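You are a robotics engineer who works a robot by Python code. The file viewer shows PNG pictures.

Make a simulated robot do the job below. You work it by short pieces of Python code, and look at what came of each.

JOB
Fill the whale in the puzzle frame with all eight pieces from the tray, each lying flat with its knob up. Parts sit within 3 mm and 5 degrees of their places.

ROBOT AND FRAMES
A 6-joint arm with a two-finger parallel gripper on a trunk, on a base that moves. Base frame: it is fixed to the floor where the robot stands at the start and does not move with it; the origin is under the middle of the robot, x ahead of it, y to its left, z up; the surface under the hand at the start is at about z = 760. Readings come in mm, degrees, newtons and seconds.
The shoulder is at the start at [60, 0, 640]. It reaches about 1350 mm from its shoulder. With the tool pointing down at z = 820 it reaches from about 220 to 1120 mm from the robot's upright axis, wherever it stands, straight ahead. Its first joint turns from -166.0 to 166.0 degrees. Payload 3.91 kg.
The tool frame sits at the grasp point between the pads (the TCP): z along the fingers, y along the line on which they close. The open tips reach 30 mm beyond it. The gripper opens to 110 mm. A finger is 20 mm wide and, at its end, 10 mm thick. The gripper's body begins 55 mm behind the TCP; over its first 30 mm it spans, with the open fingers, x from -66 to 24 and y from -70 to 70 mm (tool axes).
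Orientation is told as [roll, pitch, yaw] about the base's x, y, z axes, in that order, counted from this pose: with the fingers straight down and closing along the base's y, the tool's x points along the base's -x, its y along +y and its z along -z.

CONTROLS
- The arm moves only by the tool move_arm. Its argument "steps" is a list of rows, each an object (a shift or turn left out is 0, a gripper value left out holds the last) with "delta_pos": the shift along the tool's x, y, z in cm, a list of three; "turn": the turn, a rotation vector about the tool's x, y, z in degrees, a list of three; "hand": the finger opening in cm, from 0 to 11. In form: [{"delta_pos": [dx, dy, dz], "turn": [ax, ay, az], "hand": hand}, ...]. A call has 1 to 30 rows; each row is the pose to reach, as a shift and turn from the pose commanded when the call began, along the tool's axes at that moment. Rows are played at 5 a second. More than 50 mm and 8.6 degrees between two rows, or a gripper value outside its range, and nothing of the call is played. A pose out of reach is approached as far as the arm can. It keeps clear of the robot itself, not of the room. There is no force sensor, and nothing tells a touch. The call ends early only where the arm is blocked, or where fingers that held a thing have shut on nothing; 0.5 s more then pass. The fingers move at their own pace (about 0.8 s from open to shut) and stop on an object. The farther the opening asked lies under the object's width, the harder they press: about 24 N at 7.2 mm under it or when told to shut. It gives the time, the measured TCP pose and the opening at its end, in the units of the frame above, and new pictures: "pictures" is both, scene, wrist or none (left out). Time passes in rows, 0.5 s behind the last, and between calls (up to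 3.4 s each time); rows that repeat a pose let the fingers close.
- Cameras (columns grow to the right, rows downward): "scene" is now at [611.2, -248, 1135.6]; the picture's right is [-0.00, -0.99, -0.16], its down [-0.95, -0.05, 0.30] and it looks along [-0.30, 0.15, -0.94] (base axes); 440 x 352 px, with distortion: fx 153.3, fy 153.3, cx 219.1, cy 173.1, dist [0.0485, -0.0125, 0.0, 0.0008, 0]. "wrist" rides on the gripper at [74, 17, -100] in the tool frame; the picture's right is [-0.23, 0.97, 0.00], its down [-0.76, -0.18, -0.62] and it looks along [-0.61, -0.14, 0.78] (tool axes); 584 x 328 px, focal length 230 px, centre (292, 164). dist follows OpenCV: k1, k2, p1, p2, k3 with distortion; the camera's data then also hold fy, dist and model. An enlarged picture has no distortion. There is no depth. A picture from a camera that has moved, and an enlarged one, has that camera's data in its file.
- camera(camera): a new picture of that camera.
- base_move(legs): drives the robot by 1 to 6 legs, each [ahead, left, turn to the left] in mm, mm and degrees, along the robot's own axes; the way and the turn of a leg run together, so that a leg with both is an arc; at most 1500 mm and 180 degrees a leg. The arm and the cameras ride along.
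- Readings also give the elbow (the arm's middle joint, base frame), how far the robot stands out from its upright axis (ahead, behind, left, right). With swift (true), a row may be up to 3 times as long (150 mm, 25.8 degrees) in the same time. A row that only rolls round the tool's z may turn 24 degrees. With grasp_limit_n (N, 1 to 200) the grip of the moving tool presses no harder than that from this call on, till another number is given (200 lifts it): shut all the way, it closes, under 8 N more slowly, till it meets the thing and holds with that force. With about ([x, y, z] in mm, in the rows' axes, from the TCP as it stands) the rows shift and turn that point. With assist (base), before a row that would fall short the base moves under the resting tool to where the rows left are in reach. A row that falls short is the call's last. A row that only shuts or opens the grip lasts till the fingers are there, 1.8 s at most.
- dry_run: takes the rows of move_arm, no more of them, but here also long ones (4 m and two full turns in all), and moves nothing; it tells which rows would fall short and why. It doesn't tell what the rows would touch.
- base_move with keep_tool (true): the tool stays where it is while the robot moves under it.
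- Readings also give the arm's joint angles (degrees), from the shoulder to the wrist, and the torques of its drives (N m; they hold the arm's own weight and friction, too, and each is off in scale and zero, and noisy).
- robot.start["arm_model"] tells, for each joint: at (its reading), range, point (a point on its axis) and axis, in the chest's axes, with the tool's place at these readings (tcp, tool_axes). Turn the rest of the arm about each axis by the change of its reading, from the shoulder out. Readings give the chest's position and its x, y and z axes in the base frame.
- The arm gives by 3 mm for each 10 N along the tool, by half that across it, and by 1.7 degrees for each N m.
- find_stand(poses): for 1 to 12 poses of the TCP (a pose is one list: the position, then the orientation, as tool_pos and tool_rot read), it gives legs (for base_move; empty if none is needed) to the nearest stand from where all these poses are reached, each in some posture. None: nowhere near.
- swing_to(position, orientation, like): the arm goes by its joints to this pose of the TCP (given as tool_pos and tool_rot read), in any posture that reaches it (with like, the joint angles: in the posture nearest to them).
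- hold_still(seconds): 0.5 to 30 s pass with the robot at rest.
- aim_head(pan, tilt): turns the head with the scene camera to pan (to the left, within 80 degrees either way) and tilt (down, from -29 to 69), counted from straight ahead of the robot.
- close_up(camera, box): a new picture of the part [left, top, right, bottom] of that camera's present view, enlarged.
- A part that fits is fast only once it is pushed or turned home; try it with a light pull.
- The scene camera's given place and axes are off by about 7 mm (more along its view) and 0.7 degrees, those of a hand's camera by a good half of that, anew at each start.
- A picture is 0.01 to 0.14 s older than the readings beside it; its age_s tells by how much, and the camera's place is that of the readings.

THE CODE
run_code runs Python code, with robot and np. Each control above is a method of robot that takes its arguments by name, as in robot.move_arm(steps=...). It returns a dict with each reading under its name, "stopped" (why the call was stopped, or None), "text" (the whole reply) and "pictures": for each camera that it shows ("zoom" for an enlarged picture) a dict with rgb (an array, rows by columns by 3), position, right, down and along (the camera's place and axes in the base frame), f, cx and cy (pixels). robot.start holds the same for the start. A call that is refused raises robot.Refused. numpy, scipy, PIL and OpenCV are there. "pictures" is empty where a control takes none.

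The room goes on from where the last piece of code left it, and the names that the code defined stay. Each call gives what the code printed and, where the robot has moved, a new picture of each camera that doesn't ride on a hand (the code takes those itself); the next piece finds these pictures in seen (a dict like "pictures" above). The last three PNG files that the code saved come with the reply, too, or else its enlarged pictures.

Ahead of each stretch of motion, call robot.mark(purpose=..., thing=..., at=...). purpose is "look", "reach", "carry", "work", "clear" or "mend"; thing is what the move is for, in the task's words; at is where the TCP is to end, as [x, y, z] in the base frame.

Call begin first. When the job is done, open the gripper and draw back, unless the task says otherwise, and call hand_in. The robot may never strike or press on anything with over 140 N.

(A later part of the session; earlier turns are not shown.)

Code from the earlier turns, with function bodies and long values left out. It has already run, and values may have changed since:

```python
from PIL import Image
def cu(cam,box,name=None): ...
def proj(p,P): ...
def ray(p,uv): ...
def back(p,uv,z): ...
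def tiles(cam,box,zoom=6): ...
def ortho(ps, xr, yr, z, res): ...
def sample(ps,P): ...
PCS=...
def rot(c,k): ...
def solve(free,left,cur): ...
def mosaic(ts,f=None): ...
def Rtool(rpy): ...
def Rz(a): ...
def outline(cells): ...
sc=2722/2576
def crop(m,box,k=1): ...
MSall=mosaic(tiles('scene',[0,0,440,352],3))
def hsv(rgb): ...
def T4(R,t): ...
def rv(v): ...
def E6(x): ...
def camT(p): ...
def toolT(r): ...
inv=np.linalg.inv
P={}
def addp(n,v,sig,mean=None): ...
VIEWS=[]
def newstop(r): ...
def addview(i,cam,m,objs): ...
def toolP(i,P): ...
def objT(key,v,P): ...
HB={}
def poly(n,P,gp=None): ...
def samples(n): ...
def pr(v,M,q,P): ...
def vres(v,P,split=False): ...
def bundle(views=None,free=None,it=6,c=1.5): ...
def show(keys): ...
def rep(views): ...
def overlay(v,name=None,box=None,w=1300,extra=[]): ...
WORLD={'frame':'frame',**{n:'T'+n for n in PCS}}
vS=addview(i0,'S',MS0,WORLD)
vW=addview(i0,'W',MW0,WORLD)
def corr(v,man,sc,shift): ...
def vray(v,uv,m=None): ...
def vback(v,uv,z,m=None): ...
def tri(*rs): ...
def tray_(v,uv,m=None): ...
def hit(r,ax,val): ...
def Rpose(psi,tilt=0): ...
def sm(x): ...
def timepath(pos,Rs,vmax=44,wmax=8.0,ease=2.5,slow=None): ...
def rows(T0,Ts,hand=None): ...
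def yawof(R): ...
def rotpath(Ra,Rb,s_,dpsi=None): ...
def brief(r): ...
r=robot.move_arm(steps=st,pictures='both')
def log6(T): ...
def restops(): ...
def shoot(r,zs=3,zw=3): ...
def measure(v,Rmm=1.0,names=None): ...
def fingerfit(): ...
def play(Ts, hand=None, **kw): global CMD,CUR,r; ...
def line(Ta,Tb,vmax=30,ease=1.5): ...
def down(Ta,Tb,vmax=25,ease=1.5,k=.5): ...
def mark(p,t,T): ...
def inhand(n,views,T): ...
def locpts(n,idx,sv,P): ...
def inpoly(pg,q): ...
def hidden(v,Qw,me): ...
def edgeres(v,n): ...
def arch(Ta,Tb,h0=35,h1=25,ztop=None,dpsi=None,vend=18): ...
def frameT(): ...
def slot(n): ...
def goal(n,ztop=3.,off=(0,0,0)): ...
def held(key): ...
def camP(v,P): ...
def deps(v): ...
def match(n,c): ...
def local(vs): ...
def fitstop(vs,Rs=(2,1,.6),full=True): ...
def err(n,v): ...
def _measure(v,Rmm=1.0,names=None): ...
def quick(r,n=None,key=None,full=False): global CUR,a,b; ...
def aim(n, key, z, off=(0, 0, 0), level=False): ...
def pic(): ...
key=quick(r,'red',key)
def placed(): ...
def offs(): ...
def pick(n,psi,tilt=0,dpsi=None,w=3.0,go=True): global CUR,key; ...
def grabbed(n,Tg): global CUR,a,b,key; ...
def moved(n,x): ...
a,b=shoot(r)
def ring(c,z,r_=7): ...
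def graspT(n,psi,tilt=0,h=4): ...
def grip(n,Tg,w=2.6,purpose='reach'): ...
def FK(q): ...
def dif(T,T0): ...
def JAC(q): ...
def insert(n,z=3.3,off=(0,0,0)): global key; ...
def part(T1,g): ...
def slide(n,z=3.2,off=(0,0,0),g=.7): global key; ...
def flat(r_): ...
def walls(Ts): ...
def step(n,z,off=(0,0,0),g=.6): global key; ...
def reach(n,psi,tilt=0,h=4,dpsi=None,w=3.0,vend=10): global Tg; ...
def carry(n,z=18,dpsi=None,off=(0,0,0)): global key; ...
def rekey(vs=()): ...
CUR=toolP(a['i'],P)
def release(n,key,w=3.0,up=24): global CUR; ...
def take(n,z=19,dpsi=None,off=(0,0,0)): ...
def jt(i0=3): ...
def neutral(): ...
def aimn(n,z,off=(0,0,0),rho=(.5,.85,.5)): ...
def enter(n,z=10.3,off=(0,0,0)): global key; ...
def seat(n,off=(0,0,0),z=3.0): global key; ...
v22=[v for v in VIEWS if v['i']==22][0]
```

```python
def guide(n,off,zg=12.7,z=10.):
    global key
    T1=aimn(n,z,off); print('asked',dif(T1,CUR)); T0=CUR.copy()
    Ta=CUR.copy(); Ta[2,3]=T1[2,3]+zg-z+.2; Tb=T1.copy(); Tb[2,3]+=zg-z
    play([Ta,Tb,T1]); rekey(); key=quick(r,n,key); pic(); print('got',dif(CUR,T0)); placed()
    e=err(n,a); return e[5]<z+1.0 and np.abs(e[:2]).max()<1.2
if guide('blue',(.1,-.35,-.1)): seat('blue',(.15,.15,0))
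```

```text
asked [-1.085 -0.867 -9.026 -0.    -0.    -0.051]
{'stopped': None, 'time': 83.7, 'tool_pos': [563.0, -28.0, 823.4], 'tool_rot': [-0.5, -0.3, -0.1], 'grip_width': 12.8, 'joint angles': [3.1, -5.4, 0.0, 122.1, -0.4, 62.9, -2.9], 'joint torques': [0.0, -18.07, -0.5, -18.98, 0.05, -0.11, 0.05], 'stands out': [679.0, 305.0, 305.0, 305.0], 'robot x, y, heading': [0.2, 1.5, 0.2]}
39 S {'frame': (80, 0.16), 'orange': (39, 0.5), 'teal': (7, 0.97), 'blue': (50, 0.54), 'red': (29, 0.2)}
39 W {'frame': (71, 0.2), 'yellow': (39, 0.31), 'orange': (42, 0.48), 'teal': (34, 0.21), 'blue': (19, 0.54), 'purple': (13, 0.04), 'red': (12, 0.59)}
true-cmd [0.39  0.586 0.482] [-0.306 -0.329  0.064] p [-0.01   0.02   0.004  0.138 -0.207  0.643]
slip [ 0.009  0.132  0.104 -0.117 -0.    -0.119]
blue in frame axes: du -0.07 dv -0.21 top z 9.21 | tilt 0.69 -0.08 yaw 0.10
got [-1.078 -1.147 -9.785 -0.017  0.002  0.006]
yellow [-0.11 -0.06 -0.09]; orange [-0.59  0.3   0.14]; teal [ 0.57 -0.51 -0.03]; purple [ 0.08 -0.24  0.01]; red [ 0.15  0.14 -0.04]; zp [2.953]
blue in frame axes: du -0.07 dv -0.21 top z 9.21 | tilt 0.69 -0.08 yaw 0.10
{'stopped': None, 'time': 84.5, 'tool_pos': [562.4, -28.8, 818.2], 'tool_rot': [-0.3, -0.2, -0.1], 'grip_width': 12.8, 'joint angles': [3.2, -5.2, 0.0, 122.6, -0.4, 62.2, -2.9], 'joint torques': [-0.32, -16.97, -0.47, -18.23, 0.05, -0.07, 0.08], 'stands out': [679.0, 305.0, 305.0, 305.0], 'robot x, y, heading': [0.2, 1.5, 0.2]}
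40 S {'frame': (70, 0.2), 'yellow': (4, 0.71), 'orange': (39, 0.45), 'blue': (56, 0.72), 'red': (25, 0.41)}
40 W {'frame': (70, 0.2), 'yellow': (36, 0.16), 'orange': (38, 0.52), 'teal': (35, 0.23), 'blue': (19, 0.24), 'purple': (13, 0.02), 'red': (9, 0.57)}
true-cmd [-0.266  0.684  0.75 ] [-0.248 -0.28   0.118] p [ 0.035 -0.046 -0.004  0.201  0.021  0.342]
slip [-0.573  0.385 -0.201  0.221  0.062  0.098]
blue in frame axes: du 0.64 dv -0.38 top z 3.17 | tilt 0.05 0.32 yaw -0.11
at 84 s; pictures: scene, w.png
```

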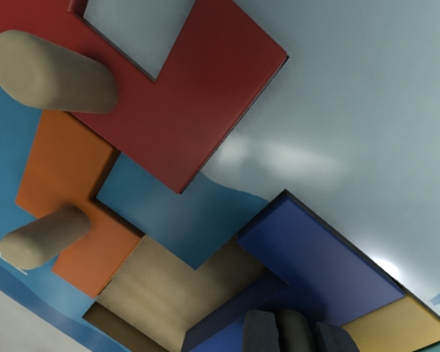

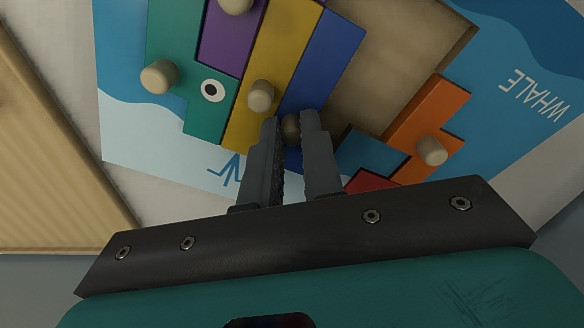

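```python
release('blue',key,w=2.8)
assert np.abs(P[WORLD['blue']]-slot('blue')).max()<1.5
reach('green',15,w=2.8)
```

```text
{'stopped': None, 'time': 86.0, 'tool_pos': [562.8, -30.2, 840.4], 'tool_rot': [-0.3, -0.2, -0.1], 'grip_width': 27.7, 'joint angles': [3.2, -6.0, 0.0, 120.7, -0.3, 65.0, -3.0], 'joint torques': [0.07, -17.77, -0.56, -19.45, 0.08, -0.14, 0.08], 'stands out': [680.0, 305.0, 305.0, 305.0], 'robot x, y, heading': [0.2, 1.5, 0.2]}
41 S {'frame': (108, 0.23), 'yellow': (17, 0.29), 'orange': (39, 0.28), 'teal': (27, 0.81), 'blue': (45, 0.33), 'purple': (13, 0.35), 'red': (37, 0.26)}
41 W {'frame': (70, 0.15), 'yellow': (42, 0.19), 'orange': (54, 0.22), 'teal': (33, 0.16), 'pink': (14, 0.11), 'blue': (24, 0.19), 'purple': (12, 0.12), 'red': (14, 0.54)}
true-cmd [0.283 0.39  0.601] [-0.224 -0.21   0.13 ] p [ 0.009 -0.022 -0.021 -0.012  0.066 -0.288]
yellow [-0.03 -0.04 -0.14]; orange [-0.56  0.3   0.13]; teal [ 0.59 -0.49  0.  ]; blue [ 0.66 -0.61 -0.19]; purple [ 0.07 -0.21 -0.05]; red [ 0.14  0.16 -0.06]; zp [2.952]
14 far wall 94, left wall 223, lowest 851 every row is in reach
{'stopped': None, 'time': 89.3, 'tool_pos': [321.0, -374.6, 836.8], 'tool_rot': [0.4, 0.2, 14.7], 'grip_width': 27.7, 'joint angles': [55.1, -10.2, 0.0, 125.2, 0.0, 65.4, -69.9], 'joint torques': [-1.02, -12.52, -0.71, -19.32, 0.03, -0.17, 0.16], 'stands out': [442.0, 305.0, 305.0, 445.0], 'robot x, y, heading': [0.2, 1.5, 0.2]}
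42 S {'green': (63, 0.3)}
42 W {'green': (53, 0.31)}
true-cmd [-0.268 -1.444  1.464] [ 0.131  0.089 -0.142] p [ 0.011 -0.001  0.     0.021  0.077  0.452]
knob in tool [-0.489  0.473 60.457] [ 0.169 -0.287  0.019]
to go [  0.038   0.957 -26.453  -0.355  -0.299   0.272]
at 89 s; pictures: scene, w.png
```

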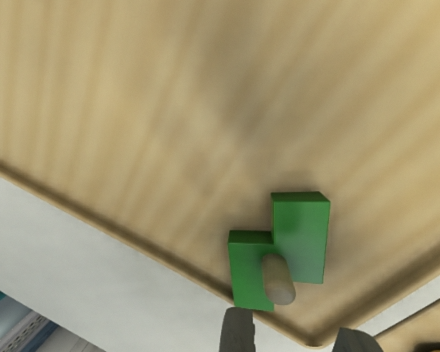

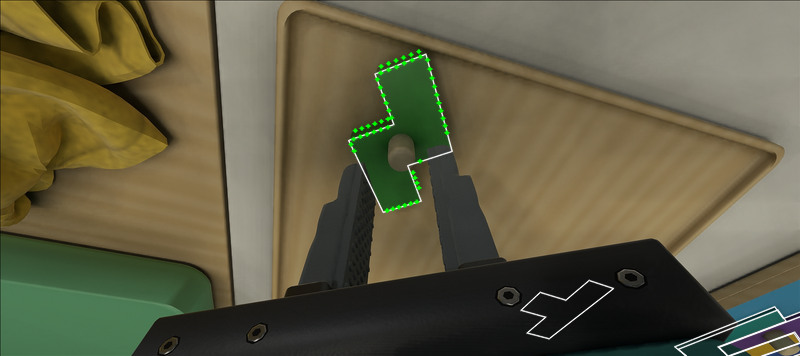

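```python
take('green',18.5,off=(.35,-.9,0))
```

```text
4 far wall 244, left wall 601, lowest 825
{'stopped': None, 'time': 91.9, 'tool_pos': [321.5, -372.4, 809.1], 'tool_rot': [0.2, -0.1, 15.2], 'grip_width': 13.1, 'joint angles': [55.1, -9.4, 0.0, 127.6, 0.3, 61.8, -70.4], 'joint torques': [-1.12, -13.34, -0.54, -17.97, 0.1, -0.04, 0.12], 'stands out': [442.0, 305.0, 305.0, 443.0], 'robot x, y, heading': [0.2, 1.5, 0.2]}
43 S {'green': (55, 0.59)}
43 W {'green': (42, 0.45)}
true-cmd [ 0.094  0.754 -0.024] in hand [-0.318 -0.202 -0.619  0.44   0.009  1.688]
17 far wall 105, left wall 162, lowest 828 [565.719  17.969 830.762] -43.903837784270245 every row is in reach
{'stopped': None, 'time': 96.2, 'tool_pos': [564.5, 19.3, 829.6], 'tool_rot': [0.2, -0.3, -44.1], 'grip_width': 13.1, 'joint angles': [-2.2, -5.5, 0.0, 121.3, -0.2, 63.7, 46.4], 'joint torques': [-0.11, -17.41, -0.64, -18.99, -0.07, -0.23, 0.08], 'stands out': [676.0, 305.0, 305.0, 305.0], 'robot x, y, heading': [0.2, 1.5, 0.2]}
44 S {'frame': (83, 0.24), 'yellow': (11, 0.33), 'orange': (35, 0.42), 'green': (55, 1.04), 'blue': (37, 0.24), 'red': (64, 0.2)}
44 W {'frame': (85, 0.23), 'yellow': (36, 0.19), 'orange': (45, 0.34), 'green': (43, 0.42), 'teal': (55, 0.15), 'pink': (40, 0.16), 'blue': (28, 0.39), 'purple': (43, 0.24), 'red': (39, 0.22)}
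true-cmd [-0.219  0.859  0.42 ] [-0.181 -0.007 -0.068] p [ 0.075 -0.082  0.051 -0.512  0.396 -0.606]
slip [0.107 0.116 0.033 0.007 0.195 0.02 ]
green in frame axes: du -0.16 dv -1.09 top z 18.24 | tilt 0.25 -0.25 yaw -0.23
at 96 s; pictures: scene, w.png
```

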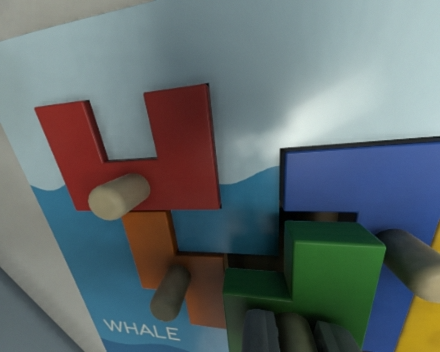

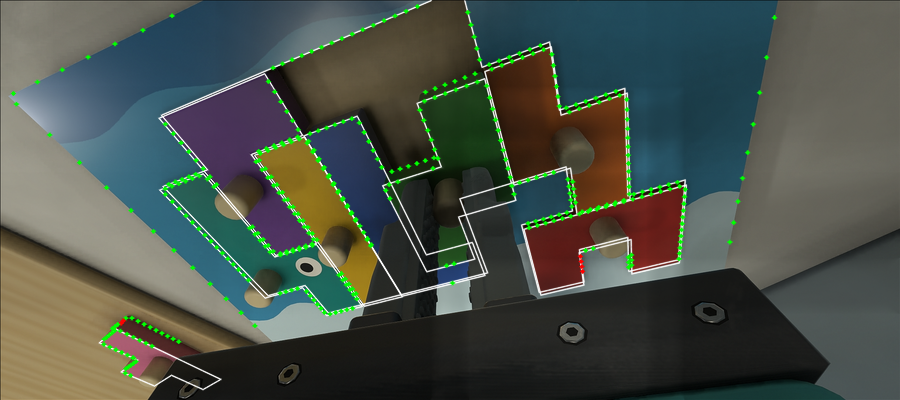

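```python
if enter('green',z=9.5,off=(.35,-.6,0)): seat('green',(-.15,.65,0),z=3.2)
```

```text
asked [ 0.108 -0.496 -8.862  0.    -0.     0.14 ]
{'stopped': None, 'time': 97.5, 'tool_pos': [567.3, 17.1, 820.1], 'tool_rot': [0.2, -0.3, -44.1], 'grip_width': 13.1, 'joint angles': [-2.0, -5.0, 0.0, 122.0, -0.2, 62.6, 46.2], 'joint torques': [-0.48, -17.74, -0.54, -19.22, -0.06, -0.06, 0.16], 'stands out': [676.0, 305.0, 305.0, 305.0], 'robot x, y, heading': [0.2, 1.5, 0.2]}
45 S {'frame': (76, 0.18), 'orange': (36, 0.38), 'green': (42, 0.27), 'blue': (25, 0.16), 'red': (62, 0.33)}
45 W {'frame': (76, 0.26), 'yellow': (36, 0.21), 'orange': (46, 0.4), 'green': (43, 0.26), 'teal': (49, 0.23), 'pink': (37, 0.11), 'blue': (28, 0.27), 'purple': (44, 0.3), 'red': (32, 0.21)}
true-cmd [ 0.257 -0.409 -0.54 ] [-0.179 -0.021 -0.208] p [ 0.078 -0.118  0.029  0.017 -0.2    0.092]
slip [-0.198  0.112  0.002 -0.054 -0.075  0.282]
green in frame axes: du 0.80 dv 0.39 top z 8.70 | tilt 0.07 -0.13 yaw -0.23
got [ 0.584 -1.764 -9.822  0.002 -0.014  0.   ]
green in frame axes: du 0.80 dv 0.39 top z 8.70 | tilt 0.07 -0.13 yaw -0.23
{'stopped': None, 'time': 98.2, 'tool_pos': [566.3, 16.6, 814.8], 'tool_rot': [0.2, -0.2, -44.1], 'grip_width': 13.1, 'joint angles': [-2.0, -4.7, 0.0, 122.3, -0.1, 62.1, 46.1], 'joint torques': [0.38, -17.42, -0.94, -19.01, -0.28, -0.47, 0.11], 'stands out': [677.0, 305.0, 305.0, 305.0], 'robot x, y, heading': [0.2, 1.5, 0.2]}
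46 S {'frame': (70, 0.19), 'orange': (35, 0.31), 'green': (34, 0.32), 'blue': (19, 0.4), 'red': (57, 0.48)}
46 W {'frame': (76, 0.16), 'yellow': (36, 0.16), 'orange': (45, 0.38), 'green': (42, 0.38), 'teal': (47, 0.16), 'pink': (36, 0.09), 'blue': (27, 0.29), 'purple': (44, 0.25), 'red': (29, 0.23)}
true-cmd [-0.219 -0.328  0.51 ] [-0.128  0.079 -0.305] p [ 0.099 -0.114  0.018  0.23  -0.009 -0.388]
slip [-0.043 -0.085  0.23  -0.036 -0.029  0.052]
green in frame axes: du 0.41 dv 0.65 top z 3.90 | tilt -0.09 -0.24 yaw 0.04
at 98 s; pictures: scene, w.png
```

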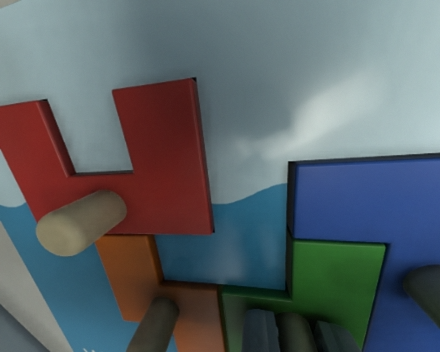

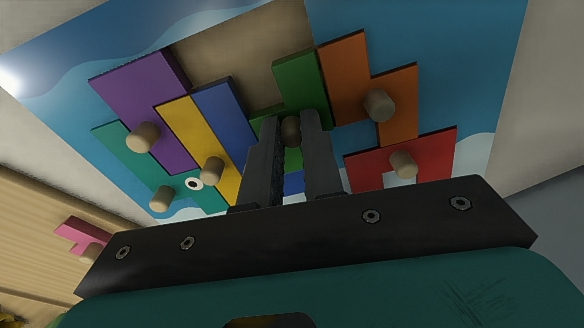

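```python
def release(n,key,w=2.8,up=24,pre=None):
    global CUR
    T0=CUR.copy()
    if pre is not None: T0[:3,3]+=frameT()[:3,:3]@pre
    e=log6(inv(frameT())@T0@held(key)); x=slot(n)
    T1=T0.copy(); T1[2,3]+=up
    mark('clear',n+' piece',T1)
    Ts=[T0.copy()]+line(T0,T1,vmax=24 if up<30 else 40,ease=1 if up<30 else 2); hs=[w]*len(Ts)
    if pre is not None: Ts=[T0.copy()]+Ts; hs=[None]+hs
    play(Ts,hs); rekey()
    WORLD[n]='P'+n; addp('P'+n,[e[3],e[4],x[2]],[2,2,2])
    quick(r,full=True); placed(); pic()
release('green',key,pre=np.array([-.25,-.1,-.8]))
```

```text
{'stopped': None, 'time': 99.9, 'tool_pos': [567.2, 17.9, 839.5], 'tool_rot': [0.1, -0.2, -43.5], 'grip_width': 27.9, 'joint angles': [-2.0, -5.5, 0.0, 120.5, -0.1, 64.6, 45.7], 'joint torques': [-0.22, -17.69, -0.78, -19.26, 0.05, -0.11, 0.1], 'stands out': [678.0, 305.0, 305.0, 305.0], 'robot x, y, heading': [0.2, 1.5, 0.2]}
47 S {'frame': (101, 0.23), 'yellow': (24, 0.22), 'orange': (44, 0.34), 'green': (43, 0.92), 'blue': (55, 0.21), 'purple': (6, 0.09), 'red': (65, 0.51)}
47 W {'frame': (92, 0.18), 'yellow': (31, 0.29), 'orange': (45, 0.28), 'green': (36, 0.49), 'teal': (46, 0.2), 'pink': (42, 0.1), 'blue': (46, 0.45), 'purple': (44, 0.27), 'red': (47, 0.49)}
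true-cmd [ 0.286 -0.422 -0.68 ] [-0.111  0.091  0.186] p [ 0.055 -0.053  0.025  0.594  0.059  0.406]
yellow [ 0.22 -0.1  -0.3 ]; orange [-0.52  0.34  0.11]; green [ 0.29  0.69 -0.12]; teal [ 0.69 -0.37 -0.01]; blue [ 0.78  0.01 -0.3 ]; purple [ 0.15 -0.21 -0.08]; red [0.18 0.23 0.01]; zp [2.948]
at 100 s; pictures: scene, w.png
```

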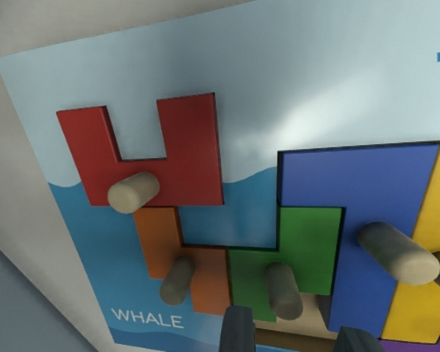

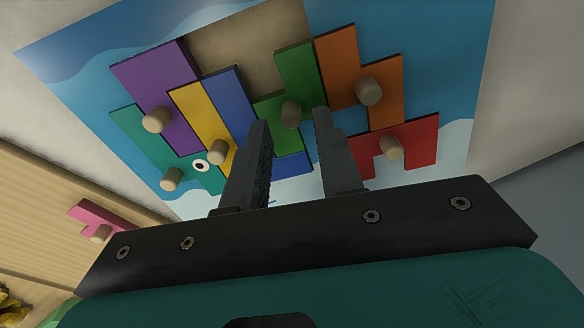

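```python
reach('pink',-44,w=2.8)
```

```text
11 far wall 103, left wall 163, lowest 849 every row is in reach
{'stopped': None, 'time': 102.6, 'tool_pos': [468.4, -227.6, 836.9], 'tool_rot': [0.1, -0.1, -44.1], 'grip_width': 27.9, 'joint angles': [29.2, -9.3, 0.0, 124.4, 0.1, 64.6, 14.8], 'joint torques': [-1.04, -13.91, -0.53, -18.77, -0.07, -0.22, 0.15], 'stands out': [579.0, 305.0, 305.0, 330.0], 'robot x, y, heading': [0.2, 1.5, 0.2]}
48 S {'frame': (61, 0.27), 'yellow': (40, 0.73), 'green': (10, 0.53), 'teal': (53, 0.22), 'pink': (68, 0.34), 'blue': (11, 0.18), 'purple': (12, 0.83)}
48 W {'frame': (14, 0.54), 'teal': (5, 0.97), 'pink': (55, 0.25)}
true-cmd [-1.455 -0.325  1.043] [-0.215 -0.118  0.123] p [ 0.055 -0.091 -0.046 -0.043  0.306  0.348]
knob in tool [-0.284  0.857 60.034] [-0.035  0.185 -0.025]
to go [  1.02    0.31  -26.032   0.104   0.21    0.063]
at 103 s; pictures: scene, w.png
```

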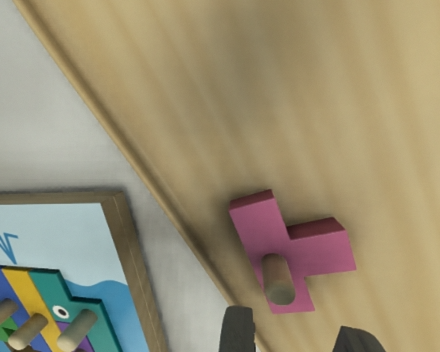

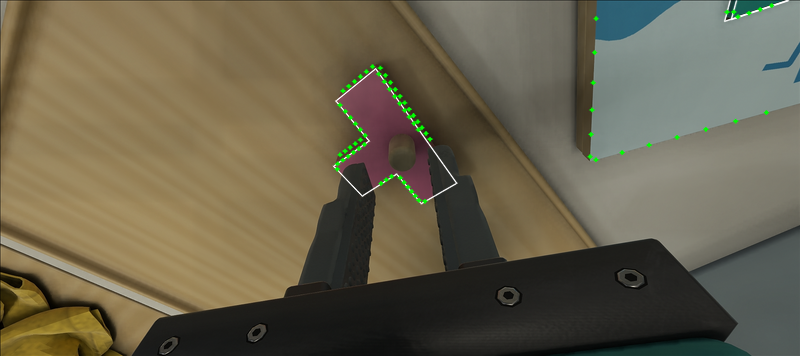

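```python
take('pink',18.5,off=(.2,.1,0))
```

```text
4 far wall 138, left wall 423, lowest 825
{'stopped': None, 'time': 104.7, 'tool_pos': [470.4, -226.8, 808.8], 'tool_rot': [0.1, 0.0, -44.1], 'grip_width': 12.9, 'joint angles': [29.0, -8.1, 0.0, 126.3, 0.1, 61.7, 15.0], 'joint torques': [-0.64, -14.61, -0.85, -18.59, 0.05, -0.15, 0.1], 'stands out': [581.0, 305.0, 305.0, 329.0], 'robot x, y, heading': [0.2, 1.5, 0.2]}
49 S {'frame': (23, 0.28), 'teal': (11, 0.57), 'pink': (45, 0.25)}
49 W {'frame': (14, 0.3), 'pink': (46, 0.17)}
true-cmd [-0.136  0.603  0.094] in hand [ 0.142 -0.05  -0.059  0.421 -0.348  0.813]
15 far wall 136, left wall 133, lowest 828 [518.018  39.572 831.641] 29.13589769934059 every row is in reach
{'stopped': None, 'time': 108.1, 'tool_pos': [518.5, 38.4, 831.6], 'tool_rot': [0.1, -0.2, 29.2], 'grip_width': 12.9, 'joint angles': [-4.9, -10.0, 0.0, 125.5, 0.0, 64.3, -24.2], 'joint torques': [-0.35, -12.84, -0.58, -19.01, 0.04, -0.23, 0.14], 'stands out': [633.0, 305.0, 305.0, 305.0], 'robot x, y, heading': [0.2, 1.5, 0.2]}
50 S {'frame': (34, 0.09), 'orange': (29, 0.14), 'green': (21, 0.31), 'pink': (45, 1.0), 'blue': (5, 0.36)}
50 W {'frame': (45, 0.21), 'yellow': (60, 0.28), 'green': (25, 0.28), 'teal': (39, 0.23), 'pink': (46, 0.37), 'blue': (43, 0.3), 'purple': (37, 0.19)}
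true-cmd [-1.04   0.233  1.049] [-0.115 -0.243  0.076] p [ 0.016  0.06   0.047  0.312  0.847 -0.3  ]
slip [ 0.2   -0.095 -0.044  0.044 -0.044 -0.046]
pink in frame axes: du 0.44 dv -0.53 top z 18.80 | tilt 0.19 0.34 yaw -0.06
at 108 s; pictures: scene, w.png
```

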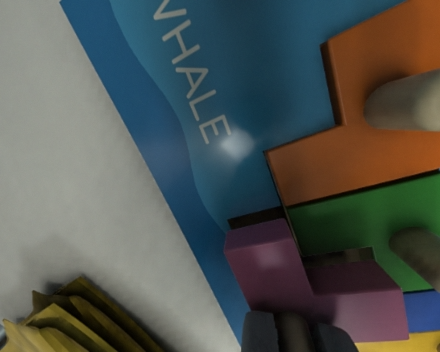

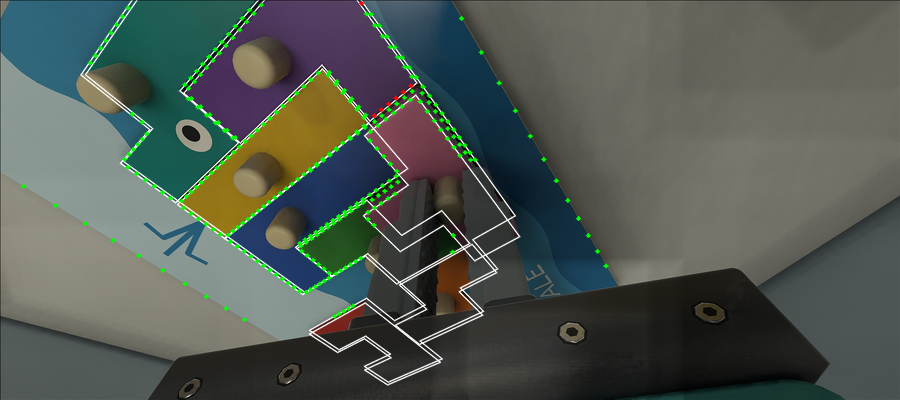

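```python
if guide('pink',(.2,.25,0)): seat('pink',(.1,.05,0))
```

```text
asked [ 0.541 -0.435 -8.765  0.     0.     0.034]
{'stopped': None, 'time': 109.1, 'tool_pos': [517.1, 39.2, 823.2], 'tool_rot': [0.1, -0.2, 29.2], 'grip_width': 12.9, 'joint angles': [-4.9, -9.6, 0.0, 126.0, 0.0, 63.3, -24.2], 'joint torques': [-0.29, -13.1, -0.65, -18.77, 0.02, -0.22, 0.11], 'stands out': [634.0, 305.0, 305.0, 305.0], 'robot x, y, heading': [0.2, 1.5, 0.2]}
51 S {'frame': (29, 0.21), 'orange': (25, 0.25), 'green': (19, 0.97), 'pink': (30, 0.47)}
51 W {'frame': (37, 0.15), 'yellow': (60, 0.27), 'green': (26, 0.19), 'teal': (39, 0.22), 'pink': (35, 0.31), 'blue': (43, 0.55), 'purple': (37, 0.15)}
true-cmd [-0.633  0.218  1.048] [-0.118 -0.3    0.052] p [ 0.059  0.02   0.011 -0.179  0.088  0.007]
slip [ 0.068  0.289  0.015 -0.001 -0.107  0.117]
pink in frame axes: du 0.29 dv 0.52 top z 10.15 | tilt -0.06 0.44 yaw -0.03
got [ 0.948 -0.45  -8.766 -0.003 -0.056  0.01 ]
yellow [ 0.19 -0.1  -0.15]; orange [-0.47  0.03  0.11]; green [ 0.42  0.67 -0.02]; teal [ 0.64 -0.46  0.01]; blue [ 0.66 -0.    0.03]; purple [ 0.18 -0.19  0.06]; red [0.17 0.23 0.01]; zp [2.95]
pink in frame axes: du 0.29 dv 0.52 top z 10.15 | tilt -0.06 0.44 yaw -0.03
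{'stopped': None, 'time': 109.9, 'tool_pos': [518.0, 38.3, 816.8], 'tool_rot': [0.1, -0.1, 29.2], 'grip_width': 12.9, 'joint angles': [-4.9, -9.3, 0.0, 126.6, 0.0, 62.5, -24.2], 'joint torques': [-0.76, -11.89, -0.64, -18.49, 0.08, -0.3, 0.13], 'stands out': [634.0, 305.0, 305.0, 305.0], 'robot x, y, heading': [0.2, 1.5, 0.2]}
52 S {'frame': (27, 0.15), 'orange': (21, 0.16), 'green': (22, 1.12), 'pink': (31, 0.35), 'blue': (6, 0.49)}
52 W {'frame': (35, 0.12), 'yellow': (60, 0.28), 'green': (30, 0.33), 'teal': (40, 0.27), 'pink': (26, 0.2), 'blue': (50, 0.32), 'purple': (38, 0.4)}
true-cmd [-0.839 -0.105  0.965] [-0.14  -0.262  0.028] p [ 0.061 -0.031 -0.014 -0.341  0.527  0.172]
slip [-0.129  0.05   0.029  0.001  0.015  0.024]
pink in frame axes: du 0.60 dv 0.17 top z 2.97 | tilt -0.12 0.28 yaw -0.01
at 110 s; pictures: scene, w.png
```

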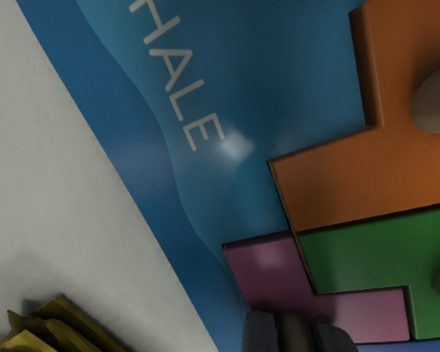

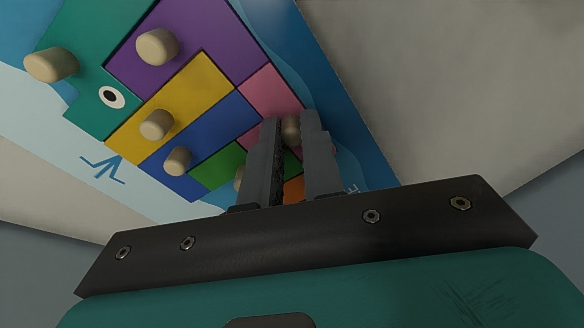

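```python
e=log6(inv(frameT())@CUR@held(key))
T1=CUR.copy(); T1[2,3]+=170
mark('clear','pink piece',T1)
Ts=[CUR.copy()]+line(CUR,T1,vmax=40,ease=2); z0=CUR[2,3]
play(Ts,[2.8 if T[2,3]-z0<85 else 11 for T in Ts]); rekey()
WORLD['pink']='Ppink'; addp('Ppink',[e[3],e[4],slot('pink')[2]],[2,2,2])
a,b=shoot(r,zs=5); camP(a,P); fitstop((a,b),(1.5,.8,.6),full=False); placed()
for n in PCS:
    k='X'+n; HB[k]=objT(WORLD[n],a,P); addp(k,np.zeros(6),3)
    for v in (a,b): v['objs'][n]=k
bundle([a,b],local((a,b)))
for n in PCS: err(n,a)
print('hand vs frame',P[f"p{a['i']}"])
im=Image.fromarray(a['m']['rgb']); im.resize((1200,int(1200*im.height/im.width)),Image.LANCZOS).save('a.png')
Image.fromarray(b['m']['rgb']).resize((1200,534),Image.LANCZOS).save('b.png')
```

```text
{'stopped': None, 'time': 112.6, 'tool_pos': [517.6, 39.2, 986.1], 'tool_rot': [0.1, -0.1, 29.2], 'grip_width': 109.5, 'joint angles': [-4.9, -13.3, 0.0, 111.7, 0.1, 81.3, -24.2], 'joint torques': [-0.34, -10.65, -0.63, -20.32, 0.06, -0.11, 0.1], 'stands out': [634.0, 305.0, 305.0, 305.0], 'robot x, y, heading': [0.2, 1.5, 0.2]}
53 S {'frame': (136, 0.27), 'yellow': (47, 0.1), 'orange': (42, 0.17), 'green': (48, 0.5), 'teal': (53, 0.17), 'pink': (60, 0.63), 'blue': (62, 0.59), 'purple': (54, 0.51), 'red': (56, 0.41)}
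53 W {'frame': (123, 0.25), 'yellow': (60, 0.68), 'orange': (60, 0.18), 'green': (54, 0.19), 'teal': (25, 0.26), 'pink': (36, 0.21), 'blue': (36, 0.22), 'purple': (25, 0.78), 'red': (62, 0.22)}
yellow [ 0.19 -0.11 -0.17]; orange [-0.48  0.26  0.1 ]; green [ 0.39  0.61 -0.12]; teal [ 0.74 -0.28  0.11]; pink [ 0.04  0.5  -0.04]; blue [ 0.93 -0.03 -0.32]; purple [ 0.13 -0.46  0.11]; red [ 0.23  0.11 -0.01]; zp [2.95]
yellow in frame axes: du 0.18 dv -0.11 top z 2.97 | tilt -0.02 -0.04 yaw -0.18
orange in frame axes: du -0.47 dv 0.29 top z 2.92 | tilt -0.11 0.15 yaw 0.11
green in frame axes: du 0.43 dv 0.66 top z 2.81 | tilt -0.06 0.23 yaw -0.12
teal in frame axes: du 0.75 dv -0.24 top z 2.96 | tilt 0.18 -0.27 yaw 0.18
pink in frame axes: du 0.07 dv 0.49 top z 2.85 | tilt 0.11 0.12 yaw -0.02
blue in frame axes: du 0.95 dv -0.33 top z 3.13 | tilt 0.66 -0.17 yaw -0.34
purple in frame axes: du 0.04 dv -0.51 top z 3.23 | tilt 0.09 0.49 yaw 0.07
red in frame axes: du 0.24 dv 0.03 top z 3.11 | tilt -0.05 -0.06 yaw -0.04
hand vs frame [ 0.025  0.023 -0.002 -0.207  0.444 -0.298]
at 113 s; pictures: scene, a.png, b.png
```

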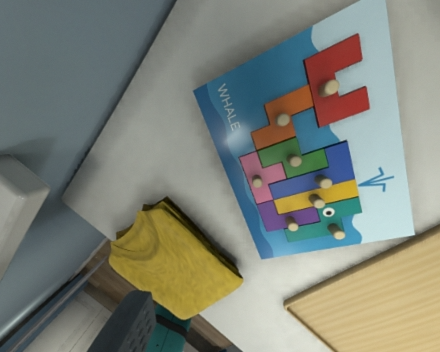

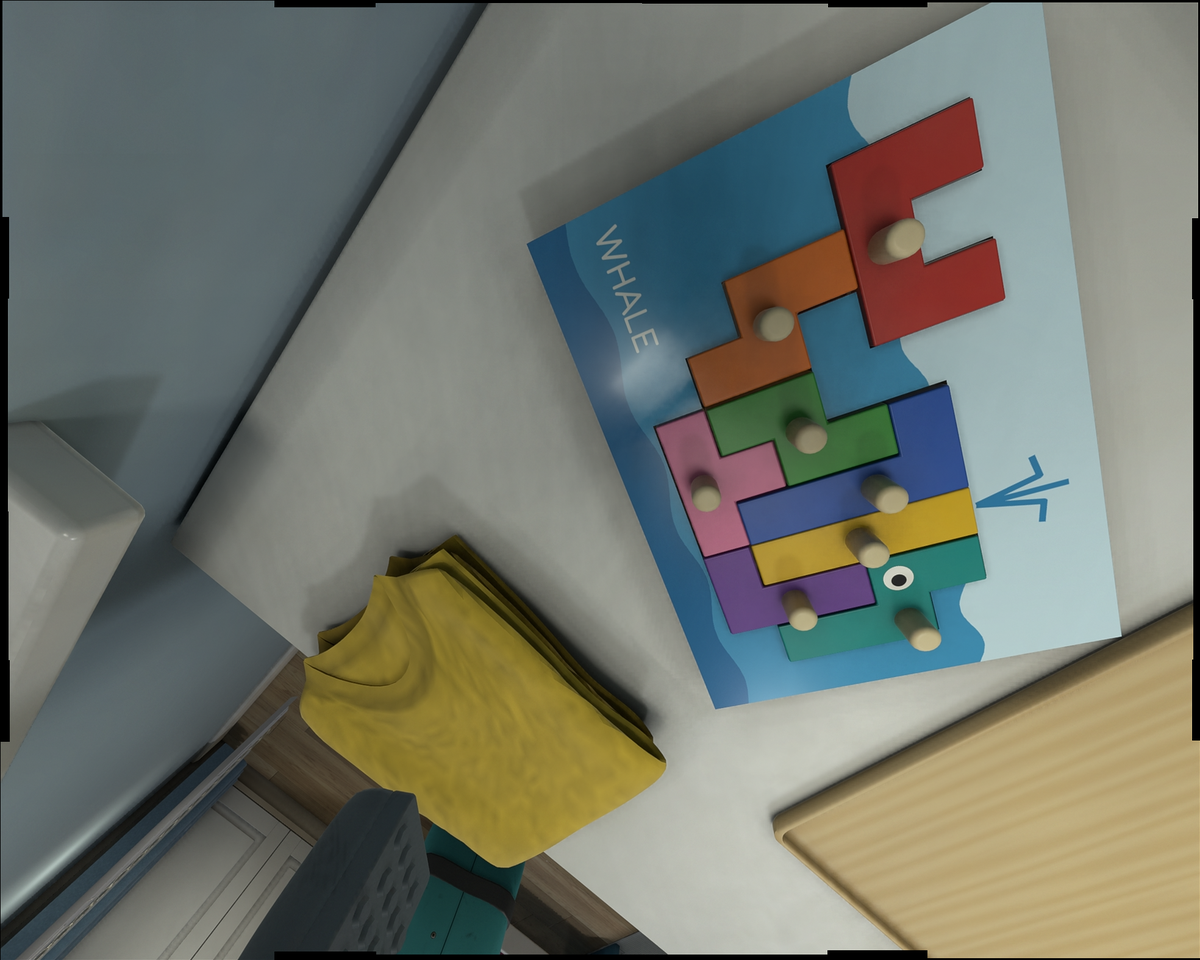

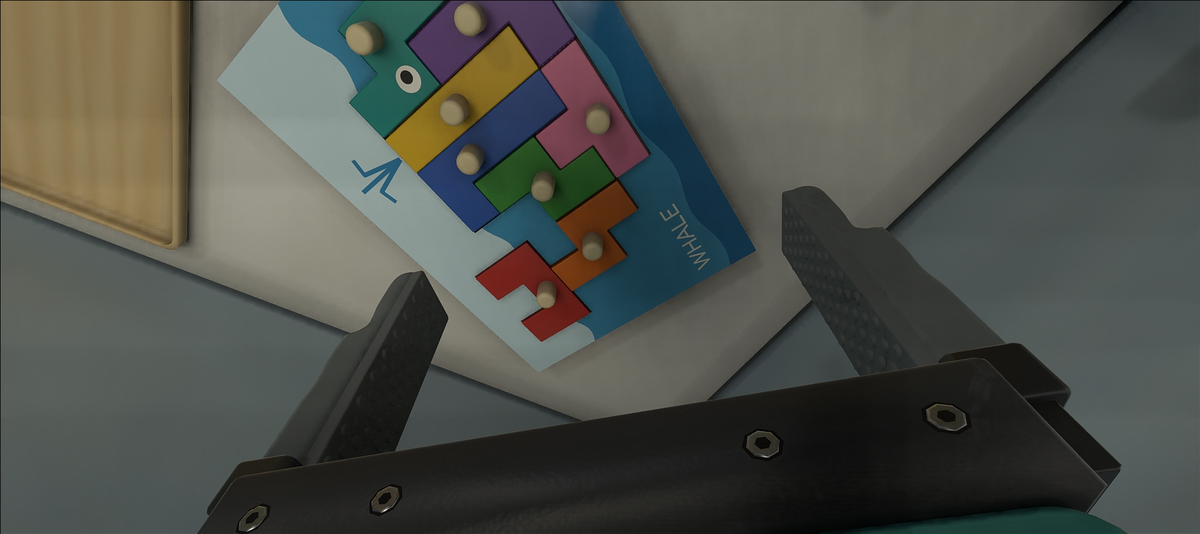

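Request:
hand_in()

```text
Handed in.
```

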